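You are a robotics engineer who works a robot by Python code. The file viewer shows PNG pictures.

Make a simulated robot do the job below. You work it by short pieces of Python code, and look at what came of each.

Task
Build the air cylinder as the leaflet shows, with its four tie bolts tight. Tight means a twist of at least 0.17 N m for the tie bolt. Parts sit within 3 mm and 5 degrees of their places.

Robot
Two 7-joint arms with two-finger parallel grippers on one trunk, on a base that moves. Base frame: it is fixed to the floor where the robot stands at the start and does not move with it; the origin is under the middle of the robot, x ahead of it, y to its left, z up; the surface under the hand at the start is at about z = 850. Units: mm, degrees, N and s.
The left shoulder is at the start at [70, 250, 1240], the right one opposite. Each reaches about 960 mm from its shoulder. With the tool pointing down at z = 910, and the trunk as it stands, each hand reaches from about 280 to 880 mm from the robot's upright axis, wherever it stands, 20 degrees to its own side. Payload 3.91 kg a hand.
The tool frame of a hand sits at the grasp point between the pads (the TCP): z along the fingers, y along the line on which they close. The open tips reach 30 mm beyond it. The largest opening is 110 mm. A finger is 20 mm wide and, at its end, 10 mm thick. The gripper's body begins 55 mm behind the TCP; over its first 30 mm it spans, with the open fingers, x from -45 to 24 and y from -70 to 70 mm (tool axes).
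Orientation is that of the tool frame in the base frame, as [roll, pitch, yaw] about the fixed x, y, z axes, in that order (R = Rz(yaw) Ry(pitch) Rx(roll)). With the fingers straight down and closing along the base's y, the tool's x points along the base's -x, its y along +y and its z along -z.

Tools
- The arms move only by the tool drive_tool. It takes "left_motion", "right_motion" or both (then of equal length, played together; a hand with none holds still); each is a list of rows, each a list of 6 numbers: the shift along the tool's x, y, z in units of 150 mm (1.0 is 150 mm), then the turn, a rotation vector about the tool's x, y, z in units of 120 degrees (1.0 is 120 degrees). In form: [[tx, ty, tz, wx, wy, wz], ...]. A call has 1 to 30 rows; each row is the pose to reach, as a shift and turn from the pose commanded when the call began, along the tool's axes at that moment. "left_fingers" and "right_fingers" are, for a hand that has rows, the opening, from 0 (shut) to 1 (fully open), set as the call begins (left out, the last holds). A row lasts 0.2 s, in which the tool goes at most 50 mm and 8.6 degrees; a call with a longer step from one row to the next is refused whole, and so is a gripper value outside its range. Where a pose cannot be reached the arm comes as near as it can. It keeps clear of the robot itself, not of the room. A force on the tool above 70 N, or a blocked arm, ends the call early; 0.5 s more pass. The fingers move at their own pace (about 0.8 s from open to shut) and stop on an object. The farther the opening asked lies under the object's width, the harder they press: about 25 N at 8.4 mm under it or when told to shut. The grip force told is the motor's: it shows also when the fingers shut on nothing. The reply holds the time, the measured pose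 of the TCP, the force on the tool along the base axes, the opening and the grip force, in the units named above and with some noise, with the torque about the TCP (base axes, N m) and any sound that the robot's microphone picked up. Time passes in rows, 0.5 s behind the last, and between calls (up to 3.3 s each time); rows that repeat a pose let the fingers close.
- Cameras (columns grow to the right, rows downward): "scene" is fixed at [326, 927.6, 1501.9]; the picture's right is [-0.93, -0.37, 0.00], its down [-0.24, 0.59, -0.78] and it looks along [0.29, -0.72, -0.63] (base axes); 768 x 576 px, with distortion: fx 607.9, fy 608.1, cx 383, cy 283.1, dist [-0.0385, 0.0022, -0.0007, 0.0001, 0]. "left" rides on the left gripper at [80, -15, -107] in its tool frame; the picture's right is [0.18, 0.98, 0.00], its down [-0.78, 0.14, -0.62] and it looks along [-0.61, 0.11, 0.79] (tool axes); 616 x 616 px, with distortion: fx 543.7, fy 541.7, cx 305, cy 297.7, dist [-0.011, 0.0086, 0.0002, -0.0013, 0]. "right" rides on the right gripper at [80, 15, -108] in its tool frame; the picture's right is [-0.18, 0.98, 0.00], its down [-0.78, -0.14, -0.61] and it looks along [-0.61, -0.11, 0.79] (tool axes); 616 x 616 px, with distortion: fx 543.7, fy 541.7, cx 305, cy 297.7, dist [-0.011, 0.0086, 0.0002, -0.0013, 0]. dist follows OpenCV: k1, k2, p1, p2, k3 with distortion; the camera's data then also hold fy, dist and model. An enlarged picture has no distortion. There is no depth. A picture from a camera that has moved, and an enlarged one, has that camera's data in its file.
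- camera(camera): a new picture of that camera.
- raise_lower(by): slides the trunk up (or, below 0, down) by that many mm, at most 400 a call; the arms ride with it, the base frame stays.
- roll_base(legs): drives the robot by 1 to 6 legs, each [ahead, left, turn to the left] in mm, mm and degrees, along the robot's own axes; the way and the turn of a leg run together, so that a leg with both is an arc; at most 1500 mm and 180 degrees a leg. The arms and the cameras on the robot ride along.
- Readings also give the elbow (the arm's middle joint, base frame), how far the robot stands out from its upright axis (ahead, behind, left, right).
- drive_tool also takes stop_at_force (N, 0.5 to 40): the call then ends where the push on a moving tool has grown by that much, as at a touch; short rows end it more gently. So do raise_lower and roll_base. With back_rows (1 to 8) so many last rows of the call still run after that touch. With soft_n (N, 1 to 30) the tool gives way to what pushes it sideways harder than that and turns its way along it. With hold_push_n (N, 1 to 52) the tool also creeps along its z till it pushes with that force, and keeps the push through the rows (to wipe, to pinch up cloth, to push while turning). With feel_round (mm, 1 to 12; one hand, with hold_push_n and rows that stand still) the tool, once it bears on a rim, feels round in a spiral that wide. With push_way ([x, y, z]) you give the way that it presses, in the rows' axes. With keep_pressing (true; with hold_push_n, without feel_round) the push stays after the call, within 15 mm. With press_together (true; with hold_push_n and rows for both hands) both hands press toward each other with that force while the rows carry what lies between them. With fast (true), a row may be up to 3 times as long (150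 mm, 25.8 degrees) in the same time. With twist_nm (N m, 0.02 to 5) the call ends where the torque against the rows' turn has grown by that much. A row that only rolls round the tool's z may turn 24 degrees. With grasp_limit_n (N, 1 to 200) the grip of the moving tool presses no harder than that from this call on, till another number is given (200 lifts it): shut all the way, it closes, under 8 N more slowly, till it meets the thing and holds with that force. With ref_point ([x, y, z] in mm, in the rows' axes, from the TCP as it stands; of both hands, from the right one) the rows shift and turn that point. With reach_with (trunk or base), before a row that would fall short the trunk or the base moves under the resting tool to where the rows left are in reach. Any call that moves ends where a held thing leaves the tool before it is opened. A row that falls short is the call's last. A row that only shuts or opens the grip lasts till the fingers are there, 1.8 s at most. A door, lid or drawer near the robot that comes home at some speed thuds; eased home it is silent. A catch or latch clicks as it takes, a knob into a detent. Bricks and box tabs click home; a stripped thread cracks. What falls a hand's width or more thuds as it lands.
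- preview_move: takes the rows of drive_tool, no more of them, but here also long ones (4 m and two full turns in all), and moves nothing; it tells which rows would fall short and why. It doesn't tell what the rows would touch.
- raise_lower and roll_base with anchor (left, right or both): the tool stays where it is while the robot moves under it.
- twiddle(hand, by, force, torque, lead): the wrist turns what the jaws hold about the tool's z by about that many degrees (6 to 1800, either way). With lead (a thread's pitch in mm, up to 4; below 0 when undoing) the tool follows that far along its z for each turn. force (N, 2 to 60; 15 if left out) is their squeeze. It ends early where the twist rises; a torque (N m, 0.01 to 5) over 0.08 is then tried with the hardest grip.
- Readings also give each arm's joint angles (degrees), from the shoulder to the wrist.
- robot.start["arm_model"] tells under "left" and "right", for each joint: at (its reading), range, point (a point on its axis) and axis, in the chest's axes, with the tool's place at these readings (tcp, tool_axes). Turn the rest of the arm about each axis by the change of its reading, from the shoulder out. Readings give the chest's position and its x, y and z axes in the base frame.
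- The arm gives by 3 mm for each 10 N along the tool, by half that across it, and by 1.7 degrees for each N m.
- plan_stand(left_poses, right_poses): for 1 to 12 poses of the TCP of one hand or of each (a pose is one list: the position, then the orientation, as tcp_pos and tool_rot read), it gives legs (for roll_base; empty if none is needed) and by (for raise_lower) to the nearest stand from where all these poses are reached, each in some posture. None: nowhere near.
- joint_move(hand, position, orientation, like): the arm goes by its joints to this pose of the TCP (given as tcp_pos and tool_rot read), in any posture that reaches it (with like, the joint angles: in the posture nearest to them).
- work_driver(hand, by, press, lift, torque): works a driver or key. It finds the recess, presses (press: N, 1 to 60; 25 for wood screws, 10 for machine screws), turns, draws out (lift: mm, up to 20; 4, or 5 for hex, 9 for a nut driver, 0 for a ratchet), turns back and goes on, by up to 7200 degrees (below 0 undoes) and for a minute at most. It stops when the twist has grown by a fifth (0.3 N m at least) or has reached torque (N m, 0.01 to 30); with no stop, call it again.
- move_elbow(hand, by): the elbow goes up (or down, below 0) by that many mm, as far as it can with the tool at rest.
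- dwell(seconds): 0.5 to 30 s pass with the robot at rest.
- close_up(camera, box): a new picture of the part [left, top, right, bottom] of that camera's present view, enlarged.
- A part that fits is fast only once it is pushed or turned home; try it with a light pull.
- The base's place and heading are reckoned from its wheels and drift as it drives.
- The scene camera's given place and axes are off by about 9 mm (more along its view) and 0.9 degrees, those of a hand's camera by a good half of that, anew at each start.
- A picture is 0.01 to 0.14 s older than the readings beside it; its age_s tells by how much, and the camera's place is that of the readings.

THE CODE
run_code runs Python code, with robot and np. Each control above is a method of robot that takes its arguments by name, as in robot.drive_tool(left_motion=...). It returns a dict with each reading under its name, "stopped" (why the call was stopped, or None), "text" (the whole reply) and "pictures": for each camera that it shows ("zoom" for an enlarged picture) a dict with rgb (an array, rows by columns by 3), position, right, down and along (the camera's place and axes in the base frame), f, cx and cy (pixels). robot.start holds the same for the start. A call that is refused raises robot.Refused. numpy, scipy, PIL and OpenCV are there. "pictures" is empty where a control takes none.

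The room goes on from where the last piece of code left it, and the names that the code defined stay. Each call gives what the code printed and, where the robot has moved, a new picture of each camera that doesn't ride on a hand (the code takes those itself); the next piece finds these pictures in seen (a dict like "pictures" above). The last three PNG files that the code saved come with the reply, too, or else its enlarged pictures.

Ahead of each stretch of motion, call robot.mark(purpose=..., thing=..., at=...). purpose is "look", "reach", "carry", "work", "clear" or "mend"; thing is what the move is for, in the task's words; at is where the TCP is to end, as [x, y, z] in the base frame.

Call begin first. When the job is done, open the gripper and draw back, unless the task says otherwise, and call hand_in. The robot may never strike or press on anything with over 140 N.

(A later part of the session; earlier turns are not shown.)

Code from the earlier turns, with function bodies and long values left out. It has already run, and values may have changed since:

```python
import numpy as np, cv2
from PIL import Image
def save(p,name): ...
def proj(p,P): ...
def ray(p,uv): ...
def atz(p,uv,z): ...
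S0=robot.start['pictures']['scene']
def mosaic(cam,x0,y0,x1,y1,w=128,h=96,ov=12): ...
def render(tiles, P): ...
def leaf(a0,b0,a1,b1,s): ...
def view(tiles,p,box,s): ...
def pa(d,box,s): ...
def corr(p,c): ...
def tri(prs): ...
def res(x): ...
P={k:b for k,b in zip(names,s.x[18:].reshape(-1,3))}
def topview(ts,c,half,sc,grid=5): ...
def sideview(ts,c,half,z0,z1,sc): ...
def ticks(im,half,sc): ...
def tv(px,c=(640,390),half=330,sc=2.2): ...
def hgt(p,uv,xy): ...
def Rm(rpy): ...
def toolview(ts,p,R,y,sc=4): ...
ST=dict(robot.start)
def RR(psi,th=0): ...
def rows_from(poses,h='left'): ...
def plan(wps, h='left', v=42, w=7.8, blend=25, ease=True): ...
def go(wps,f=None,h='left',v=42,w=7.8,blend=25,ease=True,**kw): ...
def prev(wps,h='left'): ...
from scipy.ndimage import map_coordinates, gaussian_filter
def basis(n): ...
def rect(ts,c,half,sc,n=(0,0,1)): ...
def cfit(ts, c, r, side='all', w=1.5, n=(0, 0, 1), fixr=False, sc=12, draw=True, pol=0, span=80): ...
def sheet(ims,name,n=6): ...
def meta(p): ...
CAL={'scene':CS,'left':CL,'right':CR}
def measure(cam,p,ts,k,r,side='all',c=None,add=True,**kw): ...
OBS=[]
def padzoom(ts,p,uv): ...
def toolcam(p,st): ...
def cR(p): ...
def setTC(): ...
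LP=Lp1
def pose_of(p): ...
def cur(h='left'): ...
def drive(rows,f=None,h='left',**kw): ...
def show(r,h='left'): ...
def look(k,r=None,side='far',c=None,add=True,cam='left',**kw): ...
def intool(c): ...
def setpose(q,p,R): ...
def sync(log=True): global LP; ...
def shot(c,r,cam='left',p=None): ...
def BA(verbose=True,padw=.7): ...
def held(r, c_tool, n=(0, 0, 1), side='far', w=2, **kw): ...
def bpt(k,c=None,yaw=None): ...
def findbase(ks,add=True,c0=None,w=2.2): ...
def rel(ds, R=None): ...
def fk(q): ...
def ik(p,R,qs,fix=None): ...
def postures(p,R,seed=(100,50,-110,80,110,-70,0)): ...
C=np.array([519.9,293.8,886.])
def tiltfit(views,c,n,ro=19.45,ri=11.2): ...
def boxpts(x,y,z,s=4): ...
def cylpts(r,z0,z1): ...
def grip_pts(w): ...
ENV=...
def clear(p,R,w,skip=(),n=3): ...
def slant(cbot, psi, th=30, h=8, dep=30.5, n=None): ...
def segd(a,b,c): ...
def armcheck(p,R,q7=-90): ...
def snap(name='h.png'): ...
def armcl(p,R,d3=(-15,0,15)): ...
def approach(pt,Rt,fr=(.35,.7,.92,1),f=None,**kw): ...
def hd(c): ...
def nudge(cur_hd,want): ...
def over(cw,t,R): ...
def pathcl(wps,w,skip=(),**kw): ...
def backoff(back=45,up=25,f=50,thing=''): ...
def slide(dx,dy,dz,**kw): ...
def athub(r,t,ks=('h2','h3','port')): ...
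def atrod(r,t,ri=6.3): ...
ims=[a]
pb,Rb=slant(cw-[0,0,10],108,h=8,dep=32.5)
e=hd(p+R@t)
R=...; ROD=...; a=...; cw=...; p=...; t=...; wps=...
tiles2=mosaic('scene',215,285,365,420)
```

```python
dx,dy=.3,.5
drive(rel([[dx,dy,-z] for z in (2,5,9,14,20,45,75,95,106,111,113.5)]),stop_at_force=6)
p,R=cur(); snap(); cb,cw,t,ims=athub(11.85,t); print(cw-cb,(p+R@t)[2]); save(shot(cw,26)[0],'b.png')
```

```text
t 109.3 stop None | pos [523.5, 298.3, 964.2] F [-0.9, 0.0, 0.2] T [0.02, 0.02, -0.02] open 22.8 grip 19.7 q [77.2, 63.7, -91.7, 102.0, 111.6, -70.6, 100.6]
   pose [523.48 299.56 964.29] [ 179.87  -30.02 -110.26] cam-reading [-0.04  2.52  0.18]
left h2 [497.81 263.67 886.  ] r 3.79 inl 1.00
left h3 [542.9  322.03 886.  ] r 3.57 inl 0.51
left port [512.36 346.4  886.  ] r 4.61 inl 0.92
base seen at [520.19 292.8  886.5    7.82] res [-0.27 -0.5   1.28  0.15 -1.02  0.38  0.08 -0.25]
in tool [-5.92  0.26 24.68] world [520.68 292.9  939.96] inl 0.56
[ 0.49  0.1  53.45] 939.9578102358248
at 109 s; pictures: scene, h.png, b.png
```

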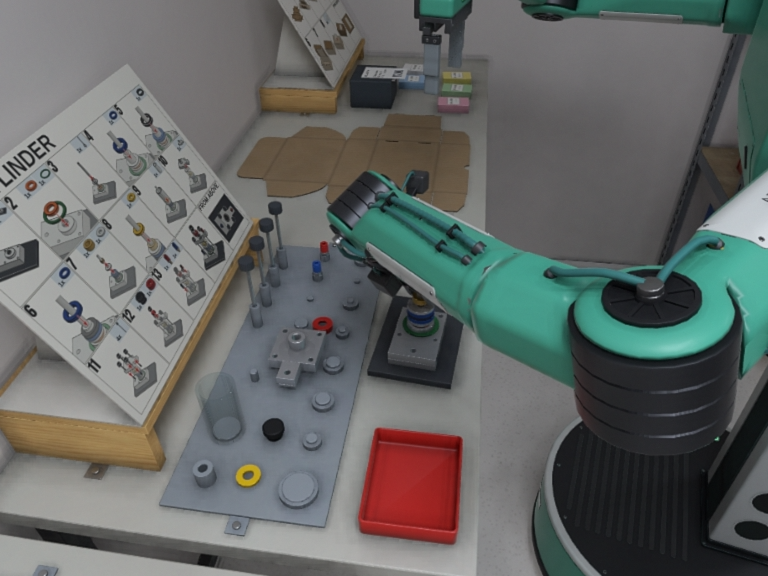

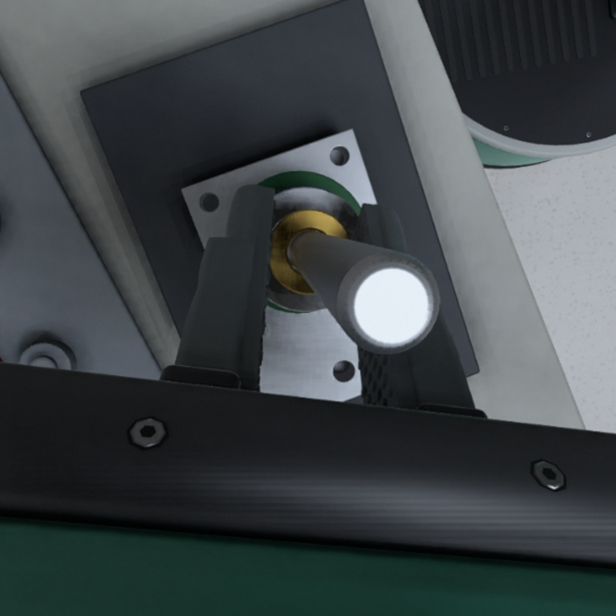

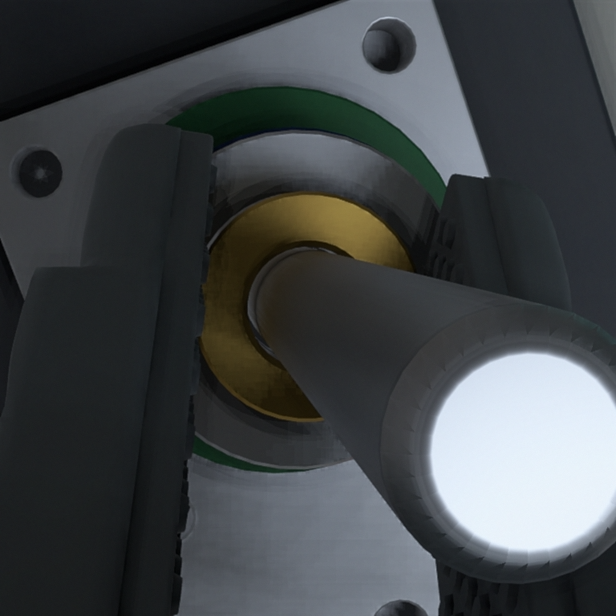

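```python
Sc=corr(S0,CAL['scene'])
o2=pa(dict(t1=(489,320),t2=(729,345),t3=(419,495),t4=(668,522),tport=(505,610)),[215,285],7)
T2={k:atz(Sc,v_,877.7) for k,v_ in o2.items()}; print(T2)
TCEN=np.mean([T2[k] for k in('t1','t2','t3','t4')],0); print(TCEN,hgt(Sc,np.array([215,285])+np.array([570,362])/7,TCEN))
ENV['pin']=(np.array([712,452.]),5,870); ENV['top']=(TCEN[:2],46,878); ENV['tboss']=(TCEN[:2],12,894); ENV['tab']=(T2['tport'][:2],15,878); ENV.pop('brass'); ENV['stack']=(C[:2],20,942)
backoff(f=38,thing='brass nut'); snap('a.png')
pb,Rb=slant(P['yellow']-[0,0,6],290,h=7,dep=31.8)
wps=[([590,490,985],RR(272,30)),(pb+[-8,-18,62],Rb),(pb+[0,0,28],Rb)]
print(armcl(pb,Rb,(0,)),clear(pb,Rb,38,skip=('yellow',))); prev(wps+[(pb,Rb)])
if pathcl(wps,38)>5:
    robot.mark(purpose='reach',thing='yellow ring',at=list(pb))
    go(wps,f=38); t,a=held(14.95,intool(P['yellow']),span=88,w=2.5); snap(); sheet([a],'b.png')
```

```text
{'t1': array([706.23, 368.25, 877.7 ]), 't2': array([655.19, 356.91, 877.7 ]), 't3': array([694.71, 418.93, 877.7 ]), 't4': array([644.02, 407.52, 877.7 ]), 'tport': array([663.29, 440.5 , 877.7 ])}
[675.04 387.9  877.7 ] [674.79 387.74 893.82]
t 110.8 stop None | pos [538.3, 341.0, 990.4] F [-0.4, -0.4, -0.3] T [-0.01, 0.02, -0.01] open 37.8 grip 0.1 q [78.7, 65.9, -89.5, 97.7, 114.1, -75.9, 96.1]
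   pose [538.96 341.3  990.42] [-179.95  -30.09 -110.04] cam-reading [1.32 0.6  0.04]
[([68, 61, -89, 49, 127, -69, 85], 308)] [(9.0, 'holder'), (10.5, 'gpeg'), (29.9, 'tube')]
every row is in reach
room [(11.7, 'holder', 26), (15.5, 'holder', 25)] of 27
t 113.1 stop None | pos [634.5, 599.9, 914.4] F [0.1, -0.4, 0.1] T [-0.03, -0.02, 0.0] open 37.8 grip 0.1 q [70.5, 63.7, -87.4, 53.2, 123.6, -70.4, 88.6]
   pose [634.45 600.36 914.28] [-179.53  -30.08  -70.31] cam-reading [-0.09  0.92 -0.24]
in tool [-19.95   0.85  51.42] world [636.92 592.2  859.78] inl 0.96
at 113 s; pictures: scene, a.png, h.png, b.png
```

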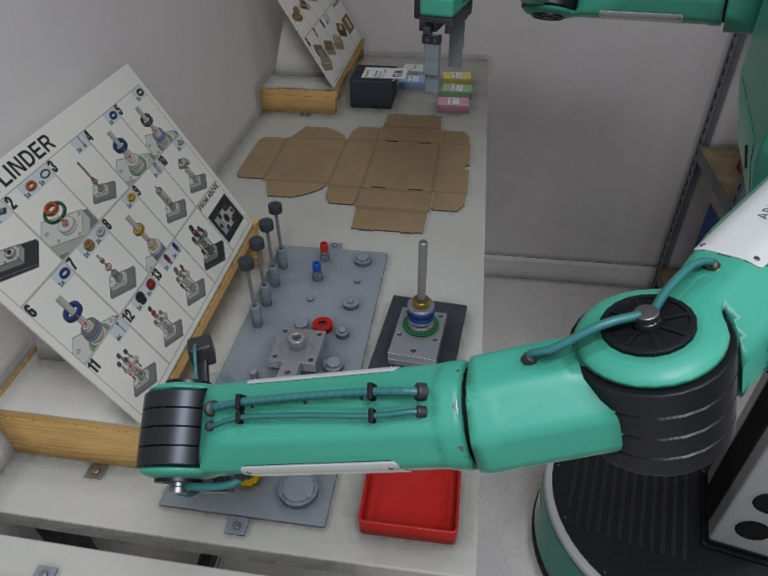

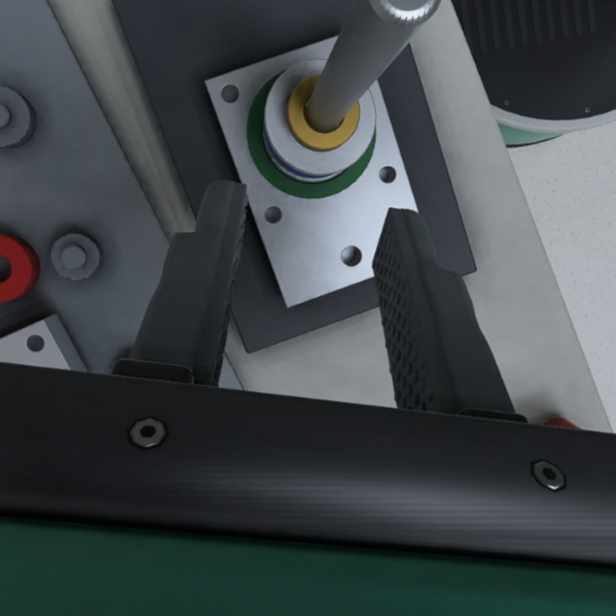

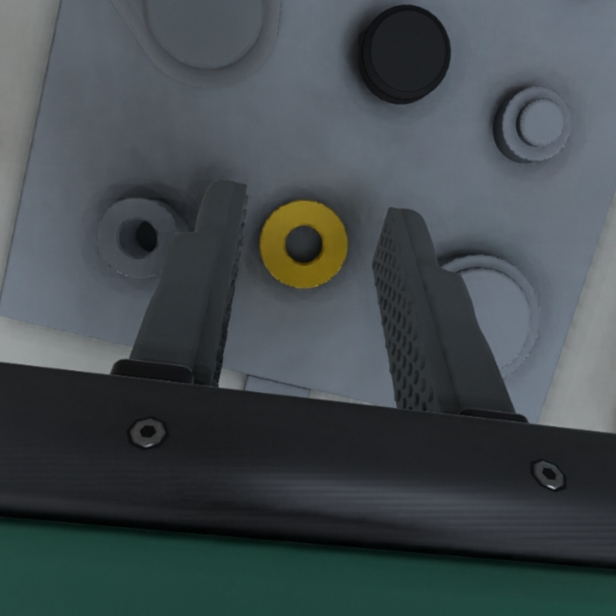

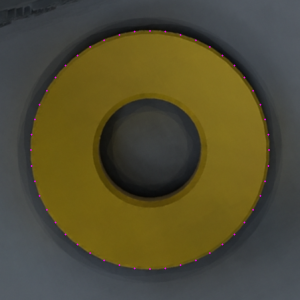

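```python
p,R=cur(); cw=p+R@t
pb,Rb=slant(cw-[0,0,6],290,h=7,dep=31.8)
approach(pb,Rb,stop_at_force=4)
t,a=held(14.95,intool(cw),span=88,w=2); p,R=cur(); e=hd(p+R@t); print(e)
if np.abs(e-[7,0,25.8]).max()<3:
    drive(rel([nudge(e,[7,0,25.8])]*3),f=0,grasp_limit_n=20)
    t,a=held(14.95,[-6.8,0,25.8],span=60,w=2); p,R=cur(); print(hd(p+R@t))
    Rp=RR(255,30); pt=over(ROD+[0,0,9+6],t,Rp)
    wps=[(p+[0,0,45],R),([590,480,1050],RR(272,30)),(pt+[10,35,20],Rp),(pt,Rp)]
    if pathcl(wps,30,skip=('yellow',))>3 and abs(ST['left_opening']-28.8)<2:
        robot.mark(purpose='carry',thing='yellow ring',at=list(over([C[0],C[1],947],t,Rp)))
        go(wps,blend=22); t,cw,ci,cr=atrod(14.95,t)
```

```text
t 114.7 stop None | pos [634.6, 599.4, 885.3] F [0.2, -0.9, 1.9] T [-0.02, -0.09, -0.04] open 38.3 grip 0.5 q [67.5, 61.7, -86.6, 50.0, 124.6, -69.4, 86.2]
   pose [634.41 599.88 885.8 ] [179.9  -30.05 -70.11] cam-reading [-0.37  0.97  1.  ]
in tool [-6.47 -0.28 26.63] world [637.26 592.68 859.51] inl 0.94
[ 7.74 -0.28 26.29]
t 115.8 stop None | pos [635.5, 599.1, 886.0] F [-0.3, -0.1, 3.9] T [0.05, -0.07, 0.0] open 28.7 grip 19.5 q [67.6, 61.4, -86.6, 49.6, 124.4, -69.7, 86.4]
   pose [635.16 599.28 886.32] [179.65 -29.94 -69.85] cam-reading [-0.68  0.37  0.65]
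in tool [-6.16 -0.25 26.29] world [637.92 592.   860.47] inl 0.80
[ 7.78 -0.25 25.86]
room [(12.5, 'rod', 36), (13.6, 'holder', 0)] of 37
t 118.8 stop None | pos [521.8, 298.8, 1074.9] F [-0.5, 0.5, 0.6] T [-0.03, 0.02, 0.02] open 28.7 grip 19.7 q [84.2, 66.8, -85.0, 106.8, 115.1, -78.4, 112.4]
   pose [ 521.92  298.51 1075.03] [ 179.67  -29.97 -104.5 ] cam-reading [ 0.25 -0.58  0.25]
in tool [-6.33 -0.21 26.6 ] world [ 520.03  290.94 1048.82] inl 0.94
left ID [ 520.27  290.75 1048.82] r 6.27 inl 0.81
left rodtop [ 520.84  291.27 1037.  ] r 5.24 inl 0.57
hd [ 7.8  -0.21 26.2 ] rod-ring [  0.81   0.33 -11.82] [  0.57   0.52 -11.82]
at 119 s; pictures: scene, a.png, b.png
```

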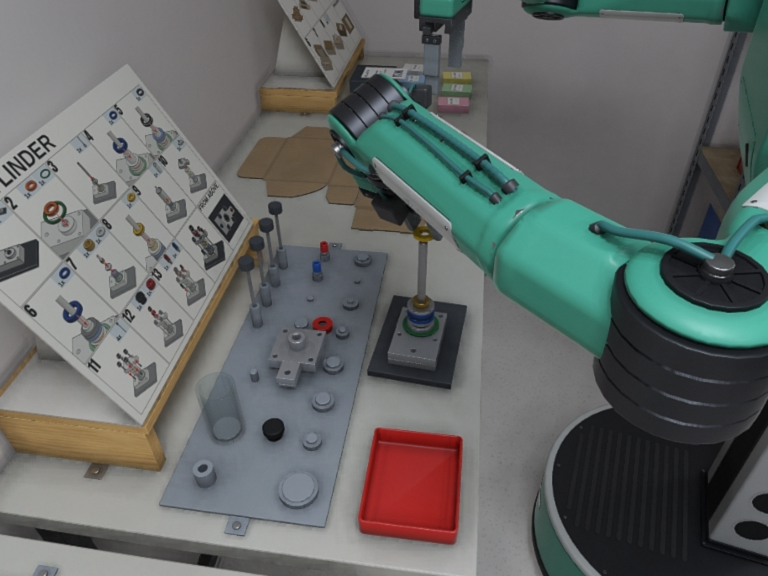

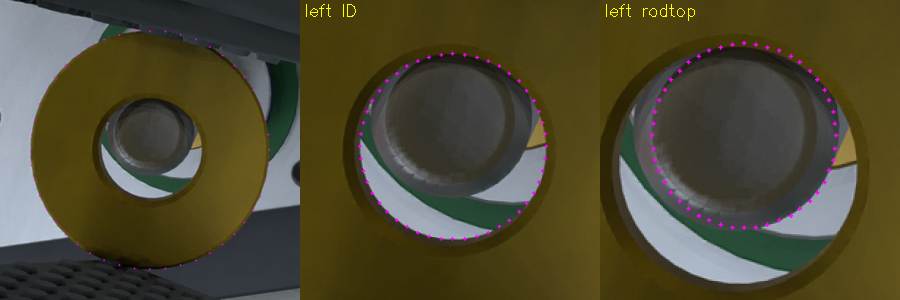

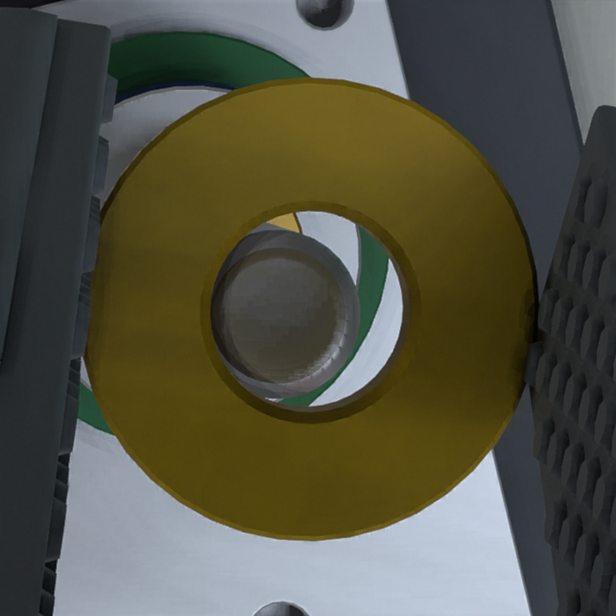

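```python
dx,dy=1.25,1.05
drive(rel([[dx,dy,-z] for z in (1,3,6,10,16,40,65,85,95,99.5,102)]),stop_at_force=6)
p,R=cur(); snap(); cb,cw,t,ims=athub(14.95,t,('h2','h1','port')); print(cw-cb,(p+R@t)[2]); save(shot(cw,26)[0],'b.png')
```

```text
t 120.6 stop stopped in row 6 (left hand): the force on the tool changed by as much as was asked; the commanded pose now lies on the row's line, as far along as the tool got | pos [523.3, 300.9, 1065.0] F [-0.4, 0.1, 2.4] T [0.01, 0.01, -0.01] open 28.7 grip 19.5 q [85.1, 66.6, -87.4, 106.1, 115.2, -77.0, 111.3]
   > stopped in row 6 (left hand): the force on the tool changed by as much as was asked; the commanded pose now lies on the row's line, as far along as the tool got
   pose [ 523.95  300.71 1064.64] [ 179.6   -29.96 -104.5 ] cam-reading [ 1.31 -0.38 -0.71]
left h2 [497.86 264.   886.  ] r 3.79 inl 0.97
left h1 [549.99 272.05 886.  ] r 3.57 inl 0.33
left port [512.34 346.8  886.  ] r 4.60 inl 0.97
base seen at [520.16 293.63 886.05   8.41] res [-0.65  0.26  0.47 -0.66  0.19  0.42  0.01  0.34]
in tool [-6.39 -0.19 26.64] world [ 522.01  293.19 1038.37] inl 0.94
[  1.85  -0.45 152.31] 1038.3665347009778
at 121 s; pictures: scene, h.png, b.png
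```

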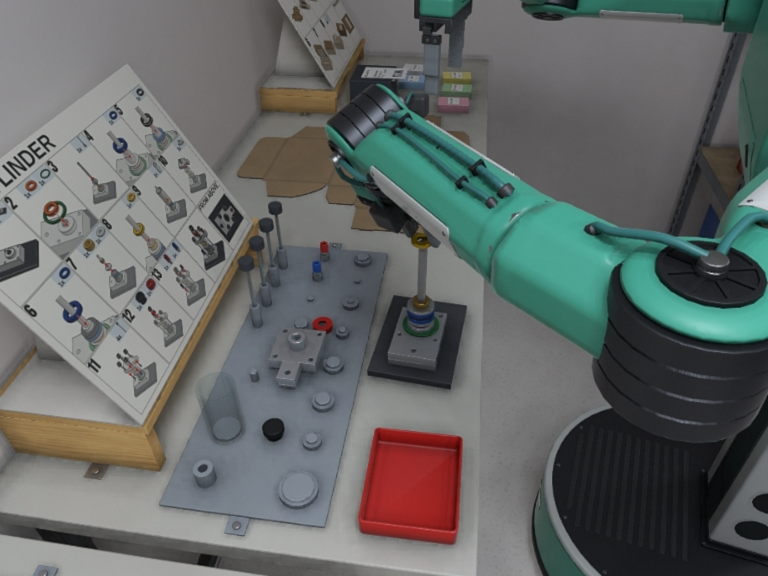

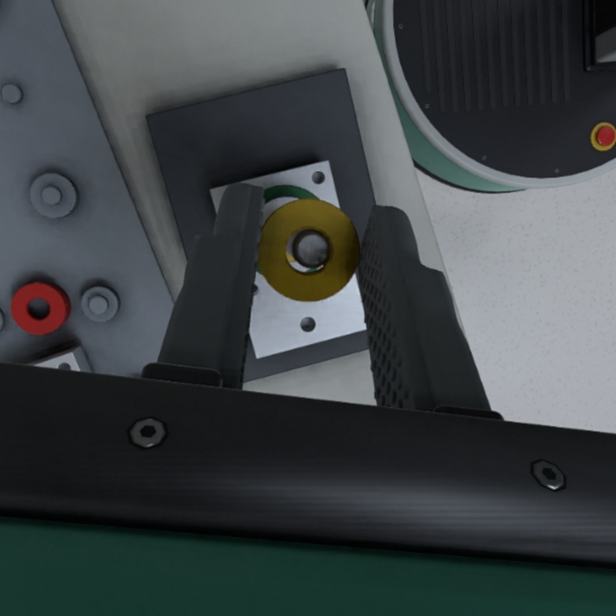

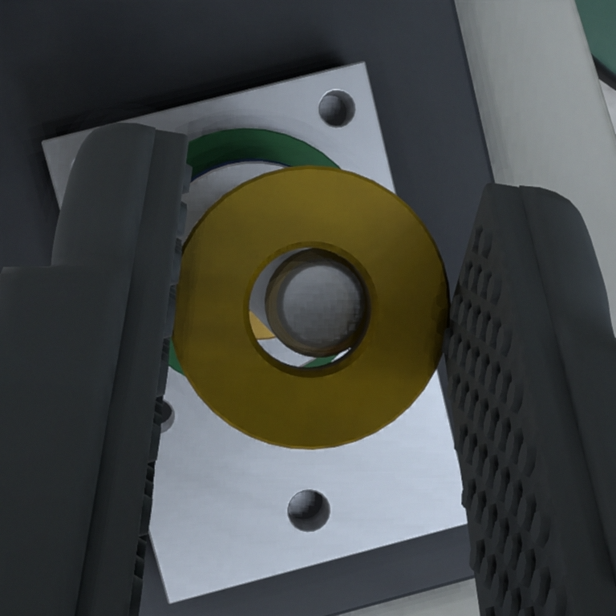

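```python
p,R=cur(); cw=p+R@t; ims=[]
a,ci=look('ID',6.27,'all',c=cw-[0,0,.8],w=.8,add=False); ims.append(a)
ts=[corr(x,CAL['left']) for x in shot(cw,12)]
for z in(-7.,):
    im,a_,b_=rect(ts,cw+[0,0,z],10,30); im=im.copy(); cv2.drawMarker(im,(300,300),(255,0,255),0,30,1); cv2.circle(im,(300,300),180,(255,0,255),1)
Image.fromarray(im).save('b.png'); print(cw,ci,a_,b_)
```

```text
left ID [ 522.13  293.09 1037.57] r 6.34 inl 0.78
[ 522.01  293.19 1038.37] [ 522.13  293.09 1037.57] [-1.  0.  0.] [ 0. -1.  0.]
at 121 s; pictures: b.png
```

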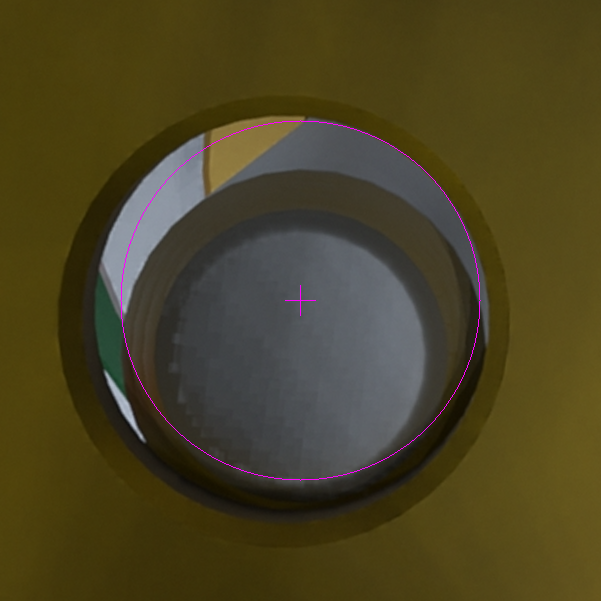

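```python
dx,dy=-1.55,.1
drive(rel([[dx,dy,-z] for z in (-.3,1,3,6,12,35,60,78,86,89.5,92)]),stop_at_force=6)
p,R=cur(); snap(); cb,cw,t,ims=athub(14.95,t,('h2','h1','port')); print(cw-cb,(p+R@t)[2]); save(shot(cw,26)[0],'b.png')
```

```text
t 125.4 stop None | pos [523.2, 299.1, 973.1] F [-1.0, 0.5, 1.6] T [-0.02, 0.01, 0.0] open 28.7 grip 19.4 q [76.2, 65.1, -89.7, 103.8, 110.3, -69.0, 106.7]
   pose [522.95 299.68 973.34] [ 179.65  -29.9  -104.54] cam-reading [-0.5   1.17  0.48]
left h2 [497.55 263.75 886.  ] r 3.79 inl 1.00
left h1 [548.18 271.54 886.  ] r 3.57 inl 0.47
left port [512.1  346.58 886.  ] r 4.61 inl 0.92
base seen at [519.24 293.38 884.51   8.02] res [ 0.5   0.92 -0.96 -0.45  0.5  -0.49 -0.22 -0.05]
in tool [-6.07 -0.33 26.2 ] world [521.16 292.1  947.6 ] inl 0.56
[ 1.92 -1.29 63.09] 947.6010467655271
at 125 s; pictures: scene, h.png, b.png
```

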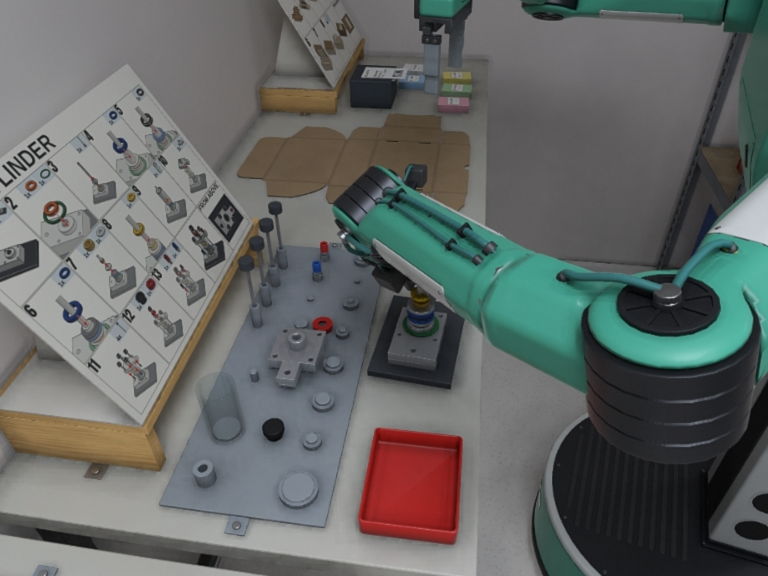

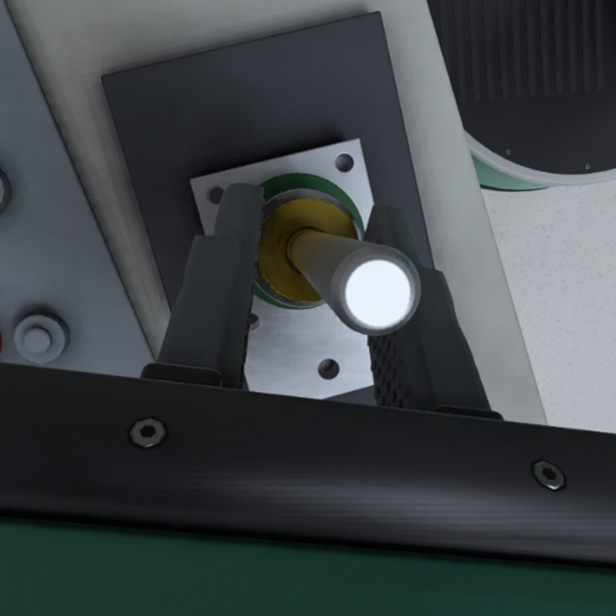

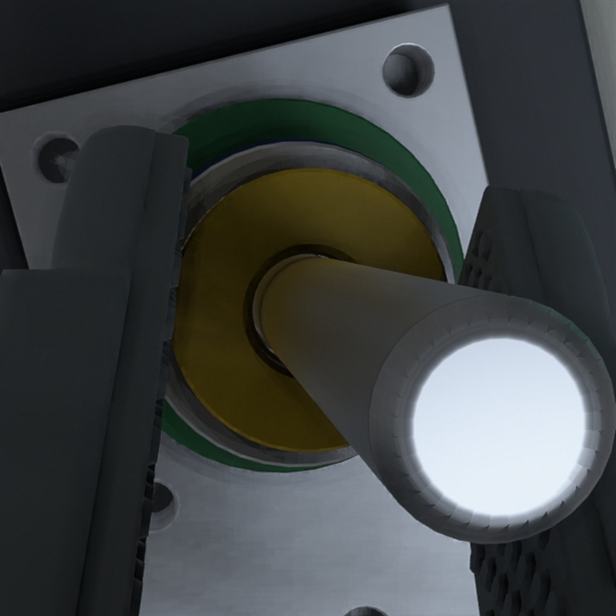

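```python
ENV.pop('yellow'); ENV['stack']=(C[:2],20,948); ROD=np.array([520.3,293.3,1035.])
backoff(f=42,thing='yellow ring'); snap('a.png'); save(shot(C+[0,0,35],50,'scene')[0],'c.png')
TB=np.r_[P['tubeb'][:2],939.3]
wps=[([610,440,1015],RR(255,15)),(TB+[0,0,48],RR(255))]
prev(wps+[(TB+[0,0,14],RR(255))])
if pathcl(wps,64)>5:
    robot.mark(purpose='reach',thing='clear tube',at=list(TB+[0,0,14]))
    go(wps,f=64); save(shot(TB-[0,0,30],50)[0],'b.png')
```

```text
t 127.7 stop None | pos [535.9, 343.3, 997.4] F [-0.3, 0.2, 0.3] T [0.03, 0.01, 0.01] open 41.7 grip 0.1 q [78.3, 67.7, -88.7, 100.1, 113.2, -73.6, 101.5]
   pose [535.67 343.16 997.51] [ 179.97  -29.79 -104.8 ] cam-reading [-0.47 -0.27  0.23]
every row is in reach
room [(18.9, 'tube', 22), (19.0, 'tube', 21)] of 23
t 129.8 stop None | pos [702.0, 542.1, 986.4] F [-0.1, -0.6, -0.1] T [0.02, 0.0, -0.02] open 63.8 grip 0.0 q [85.3, 52.3, -93.9, 57.6, 91.7, -81.9, 80.1]
   pose [700.72 542.17 986.22] [ 179.94   -0.25 -105.16] cam-reading [-2.56  0.13 -0.37]
at 130 s; pictures: scene, a.png, c.png, b.png
```

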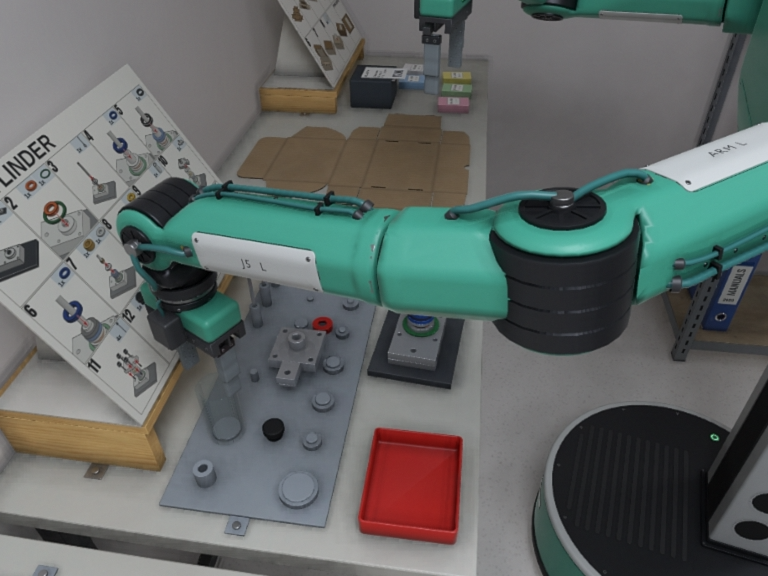

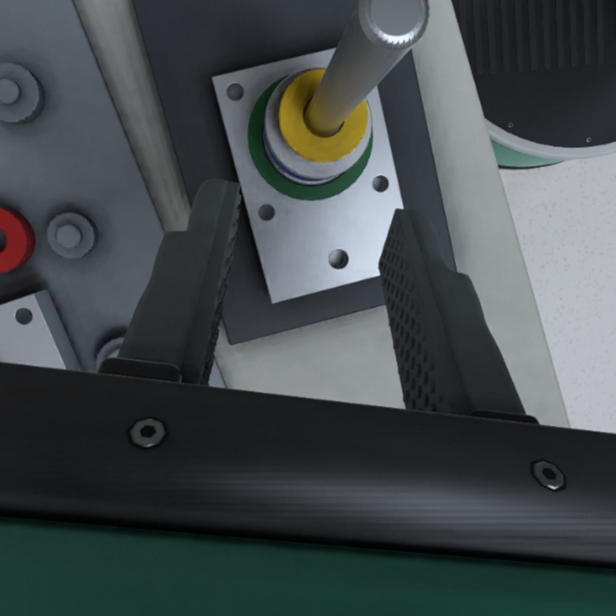

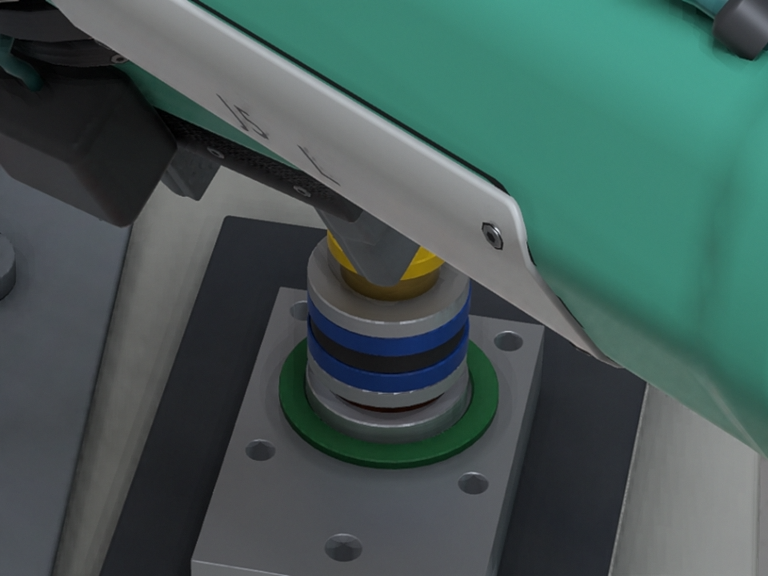

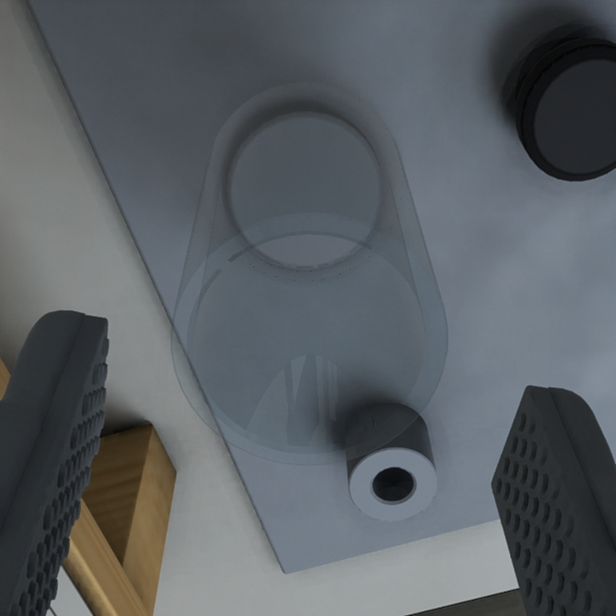

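```python
def enh(im):
    f=im.astype(float); m=gaussian_filter(f,(25,25,0)); return np.clip((f-m)*6+128,0,255).astype(np.uint8)
def tubefit(ct,L=86,show=True):
    ts=[corr(x,CAL['left']) for x in shot(ct-[0,0,30],42)]; out=[]; ims=[]
    for c,r_,side,sp in((ct,24,'all',80),(ct,20.6,'all',80),(ct-[0,0,L],24,'near',85)):
        cc,rr,inl,im=cfit(ts,c,r_,side,w=1.5,span=sp); print(side,cc,'r %.2f inl %.2f'%(rr,inl)); out.append((cc,rr))
        im,_,_=rect(ts,c,28,10); im=enh(im)
        for a in np.linspace(0,6.283,60): cv2.circle(im,(int(round((28-(cc[1]-c[1])+rr*np.cos(a))*10)),int(round((28-(cc[0]-c[0])+rr*np.sin(a))*10))),1,(255,0,0),-1)
        ims.append(im)
    Image.fromarray(np.hstack(ims)).save('a.png'); return out
o=tubefit(TB)
```

```text
all [700.78 540.64 939.3 ] r 23.94 inl 0.78
all [701.17 541.02 939.3 ] r 20.84 inl 0.57
near [700.74 541.06 853.3 ] r 24.10 inl 0.69
at 130 s; pictures: a.png
```

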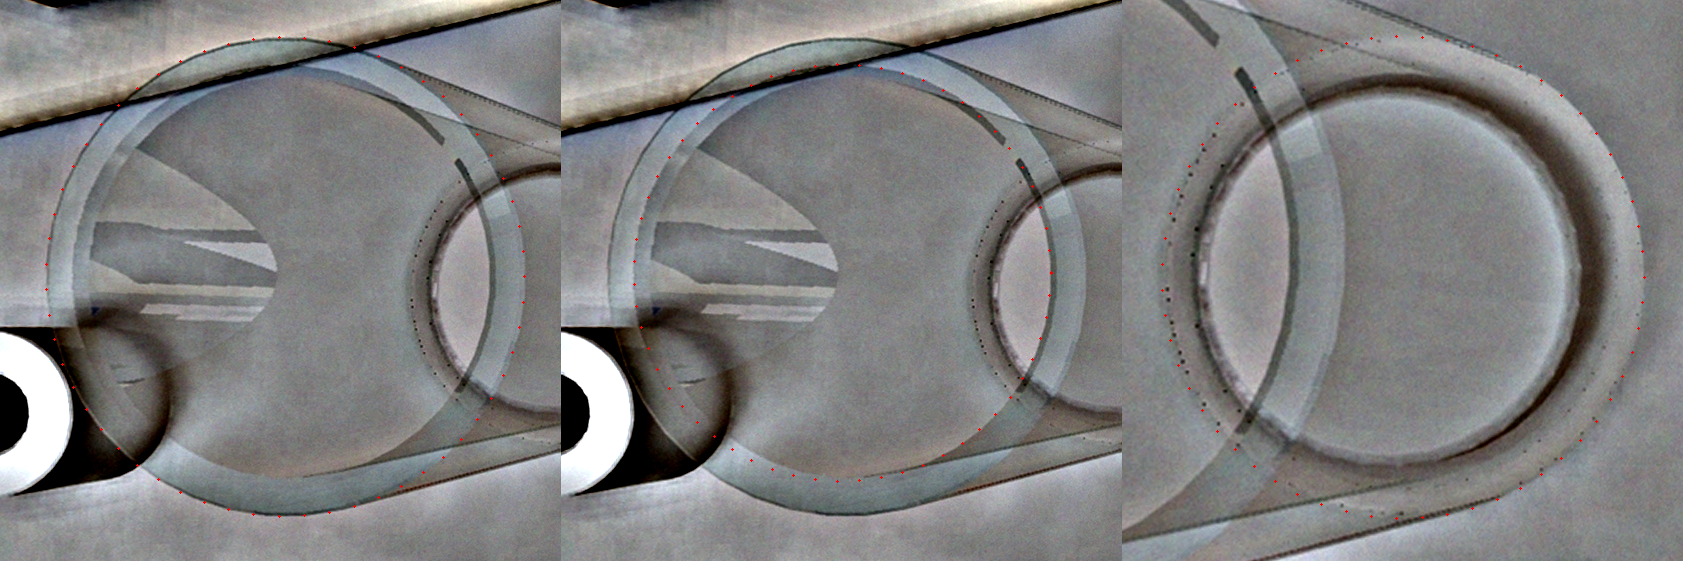

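```python
TB=np.array([700.8,540.8,939.3])
approach(TB+[0,0,14],RR(255))
o=tubefit(TB); p,R=cur(); d=o[0][0]-p; print(intool(o[0][0]),intool(o[2][0]))
```

```text
t 131.4 stop None | pos [701.0, 540.1, 953.5] F [-0.8, -0.4, 0.6] T [-0.03, 0.03, -0.03] open 63.8 grip 0.0 q [82.1, 51.6, -93.5, 56.6, 91.2, -79.0, 79.9]
   pose [700.65 540.37 953.61] [ 179.94   -0.17 -105.16] cam-reading [-0.71  0.54  0.22]
all [701.4  540.66 939.3 ] r 24.03 inl 0.77
all [701.38 540.2  939.3 ] r 20.10 inl 0.88
near [701.36 541.22 853.3 ] r 24.32 inl 0.76
[-0.52 -0.66 14.31] [ -1.3   -0.56 100.3 ]
at 131 s; pictures: scene, a.png
```

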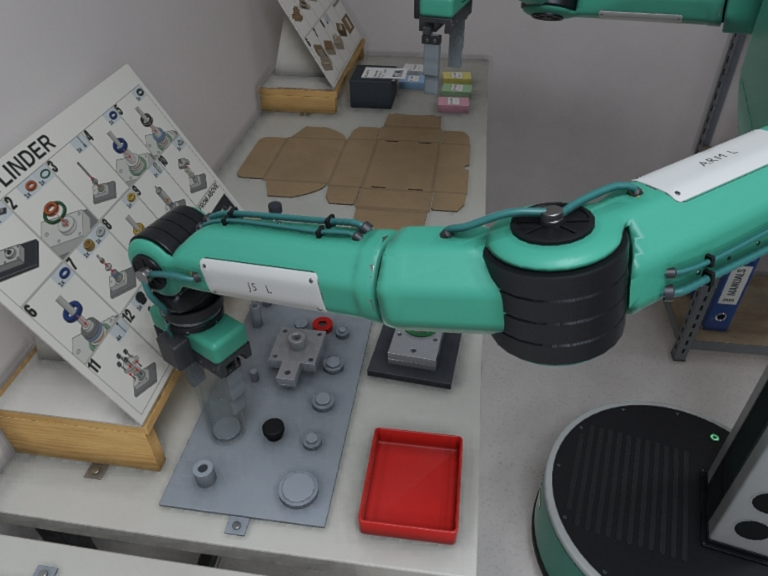

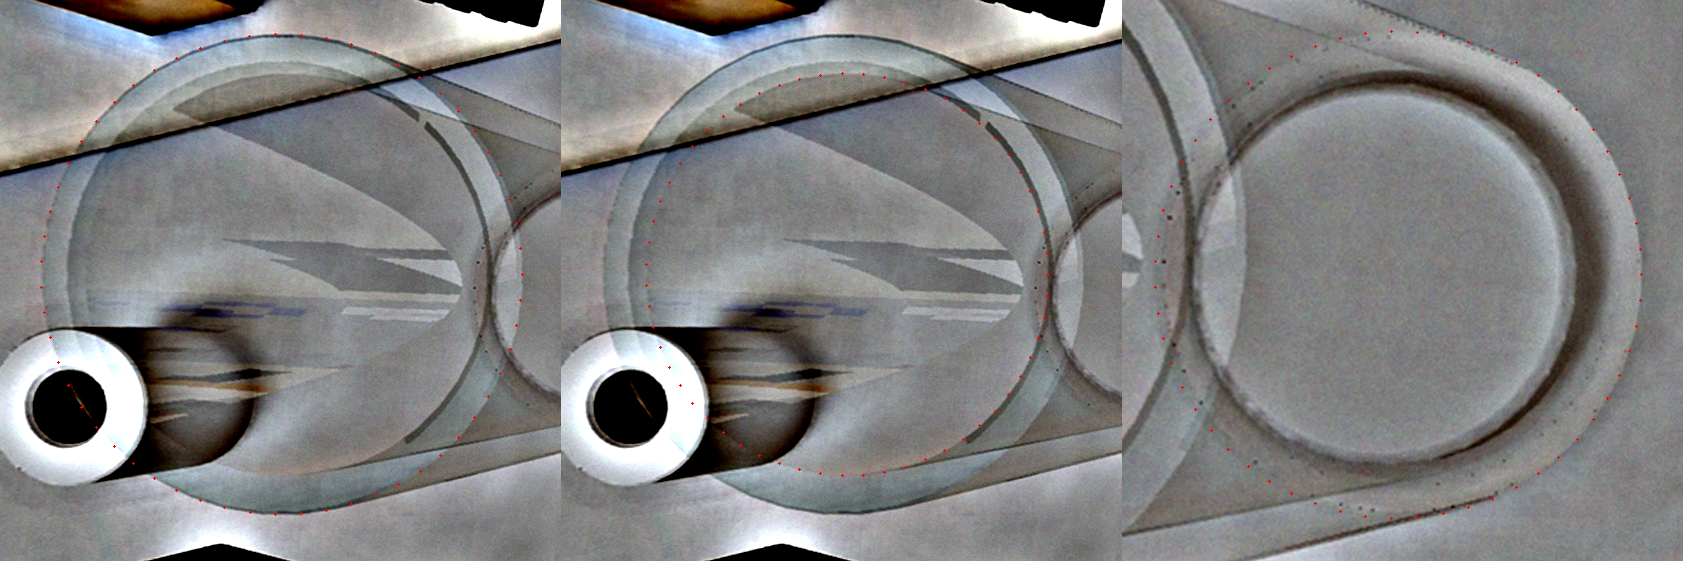

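```python
drive(rel([[.4,.1,0]]*3),f=0,grasp_limit_n=25)
p,R=cur(); ENV.pop('tube'); Rp=RR(255)
robot.mark(purpose='carry',thing='clear tube',at=[C[0],C[1],989])
go([(p+[0,0,45],Rp),([620,430,1120],Rp),([535,315,1160],Rp),([520.2,293.3,1155],Rp),([520.2,293.3,1110],Rp),([520.2,293.3,1055],Rp)],blend=12)
snap(); p,R=cur(); save(shot(C+[0,0,70],60,'scene')[0],'c.png')
o=tubefit(p+R@[-.5,-.2,14.3]); print(intool(o[0][0]),intool(o[2][0]))
```

```text
t 132.6 stop None | pos [701.9, 540.2, 953.8] F [-0.4, -0.2, 1.0] T [0.03, -0.03, -0.04] open 46.9 grip 25.1 q [84.2, 51.5, -96.9, 57.0, 92.7, -78.2, 80.3]
   pose [701.39 540.15 953.69] [ 179.92    0.37 -105.18] cam-reading [-1.01 -0.09 -0.21]
t 135.7 stop None | pos [518.6, 291.8, 1055.8] F [-0.3, 0.9, -0.2] T [0.01, 0.0, 0.0] open 46.9 grip 24.5 q [95.5, 59.5, -96.3, 115.5, 91.7, -87.2, 131.1]
   pose [ 518.56  291.67 1055.8 ] [-179.88   -0.11 -104.78] cam-reading [-0.07 -0.26 -0.  ]
all [ 519.1   292.75 1041.5 ] r 23.93 inl 0.68
all [ 519.09  292.37 1041.5 ] r 20.04 inl 0.60
near [519.1  292.68 955.5 ] r 24.21 inl 0.65
[-1.21 -0.22 14.3 ] [ -1.3   -0.05 100.3 ]
at 136 s; pictures: scene, h.png, c.png, a.png
```

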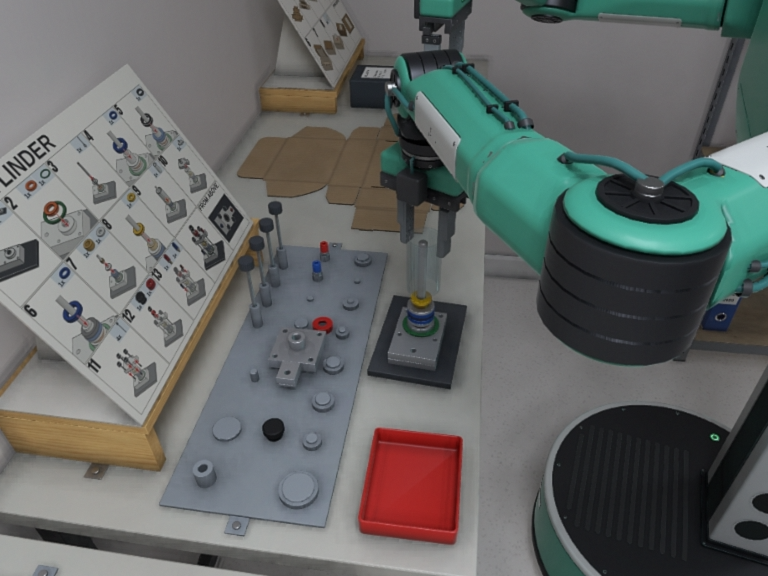

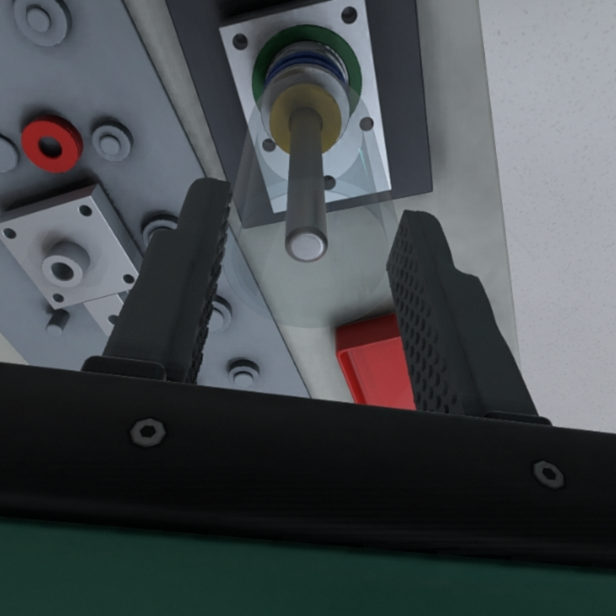

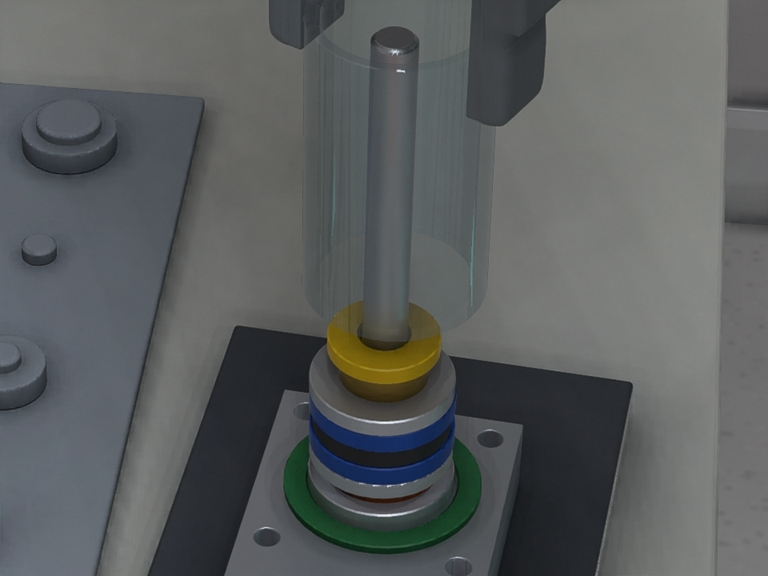

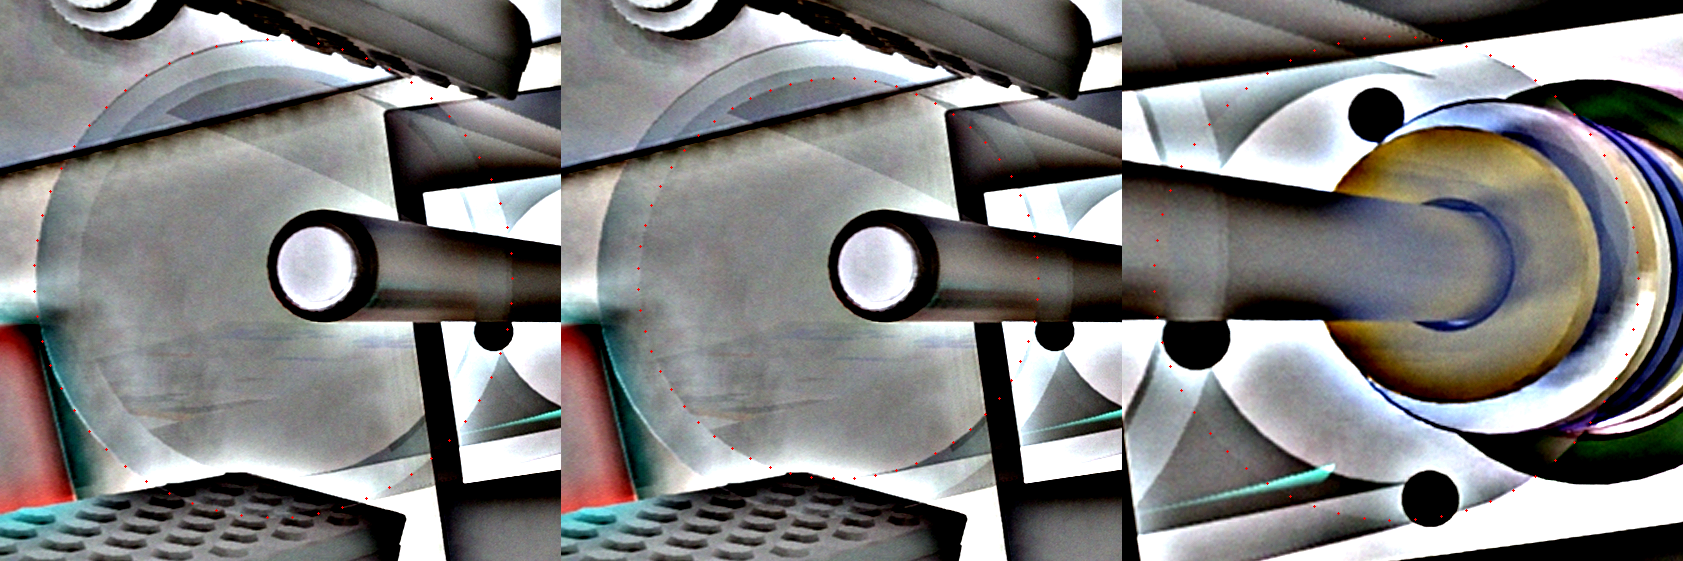

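```python
cb,ims=findbase(['h1','h2','h3','h4'],w=2.5)
a,cr=look('rodtop',5.95,'far',c=ROD-[0,0,2],w=2,add=False,span=88,fixr=True); ims.append(a)
a,cr2=look('rodtop',5.95,'far',c=ROD-[0,0,2],w=2,add=False,span=88,fixr=True,cam='scene'); ims.append(a)
q=corr(LP,CAL['left']); Sc=corr(S0,CAL['scene']); print('rod shoulder',tri([(q,proj(q,cr)),(Sc,proj(Sc,cr2))]))
a,cy=look('yellow',14.95,'far',c=cb+[0,0,61],w=1.5,add=False,span=88,fixr=True); ims.append(a)
for k in('t1','t2','t3'): ims.append(look(k,3.8,'all',c=T2[k],w=2.5,add=False)[0])
sheet(ims,'a.png',5)
```

```text
left h1 [549.8  271.21 886.  ] r 3.69 inl 0.97
left h2 [498.29 263.97 886.  ] r 3.79 inl 1.00
left h3 [542.48 322.57 886.  ] r 3.77 inl 0.89
left h4 [491.09 315.35 886.  ] r 3.80 inl 1.00
base seen at [520.42 293.39 885.61   8.03] res [ 0.1  -0.05 -0.1  -0.05 -0.02  0.09  0.02  0.03 -0.06 -0.04]
left rodtop [ 520.98  292.21 1033.  ] r 5.95 inl 0.40
scene rodtop [ 521.15  291.13 1033.  ] r 5.95 inl 0.57
rod shoulder [ 520.94  291.87 1033.54]
left yellow [520.64 291.83 946.61] r 14.95 inl 0.34
left t1 [706.27 368.22 877.7 ] r 3.83 inl 1.00
left t2 [655.52 356.92 877.7 ] r 3.86 inl 1.00
left t3 [694.94 418.95 877.7 ] r 3.84 inl 1.00
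at 136 s; pictures: a.png
```

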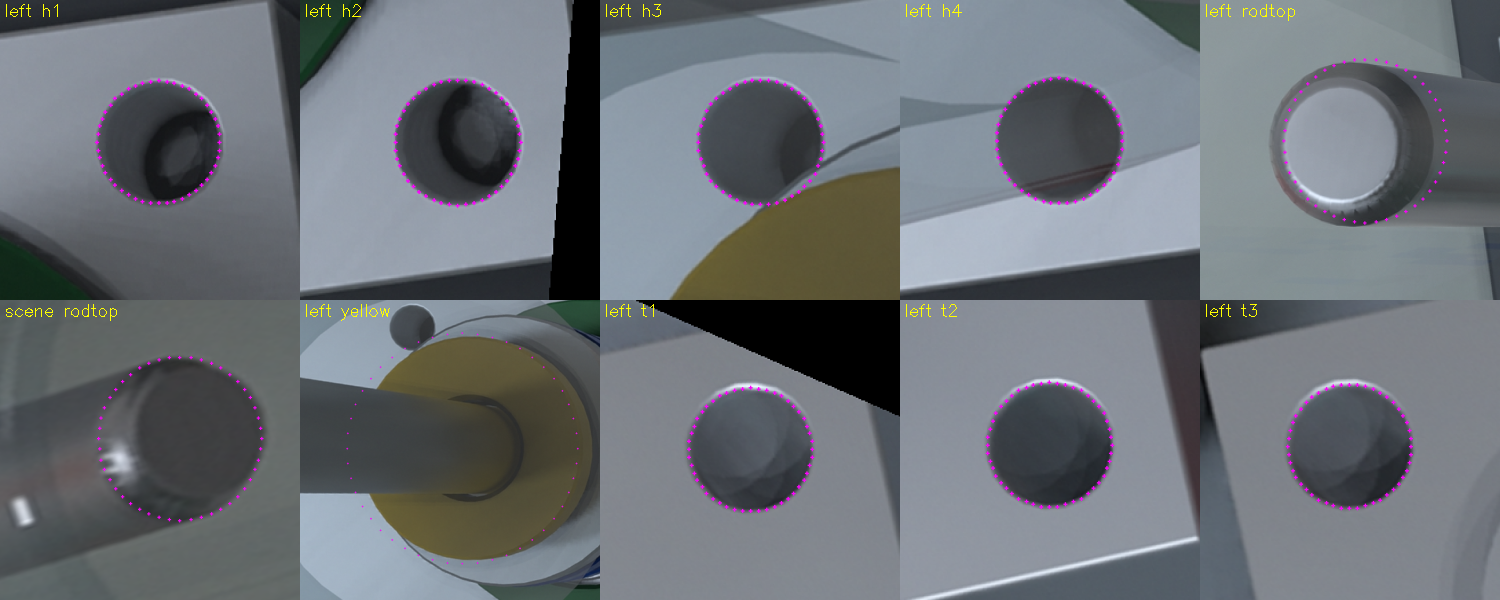

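```python
ts=[corr(x,CAL['scene']) for x in shot(C+[0,0,35],40,'scene')]
o=ts[0]['position']; d=(C-o)*[1,1,0]; d/=np.linalg.norm(d)
Cs=np.mean([atz(Sc,[o_[3] for o_ in OBS if o_[0]=='scene' and o_[2]==k][0],885.7) for k in('h1','h2','h3','h4')],0); print(Cs)
def side(ts,c,half,z0,z1,sc):
    im=sideview(ts,c,half,z0,z1,sc)
    for z in np.arange(z0,z1,1.): y=int(round((z1-z)*sc)); cv2.line(im,(im.shape[1]//2-(8 if z%5==0 else 3),y),(im.shape[1]//2,y),(255,0,0),1)
    return im
Image.fromarray(np.hstack([side(ts,Cs-d*19.6,30,880,960,12),side(ts,Cs-d*15,30,880,960,12)])).save('a.png')
```

```text
[519.92 293.06 885.7 ]
at 136 s; pictures: a.png
```

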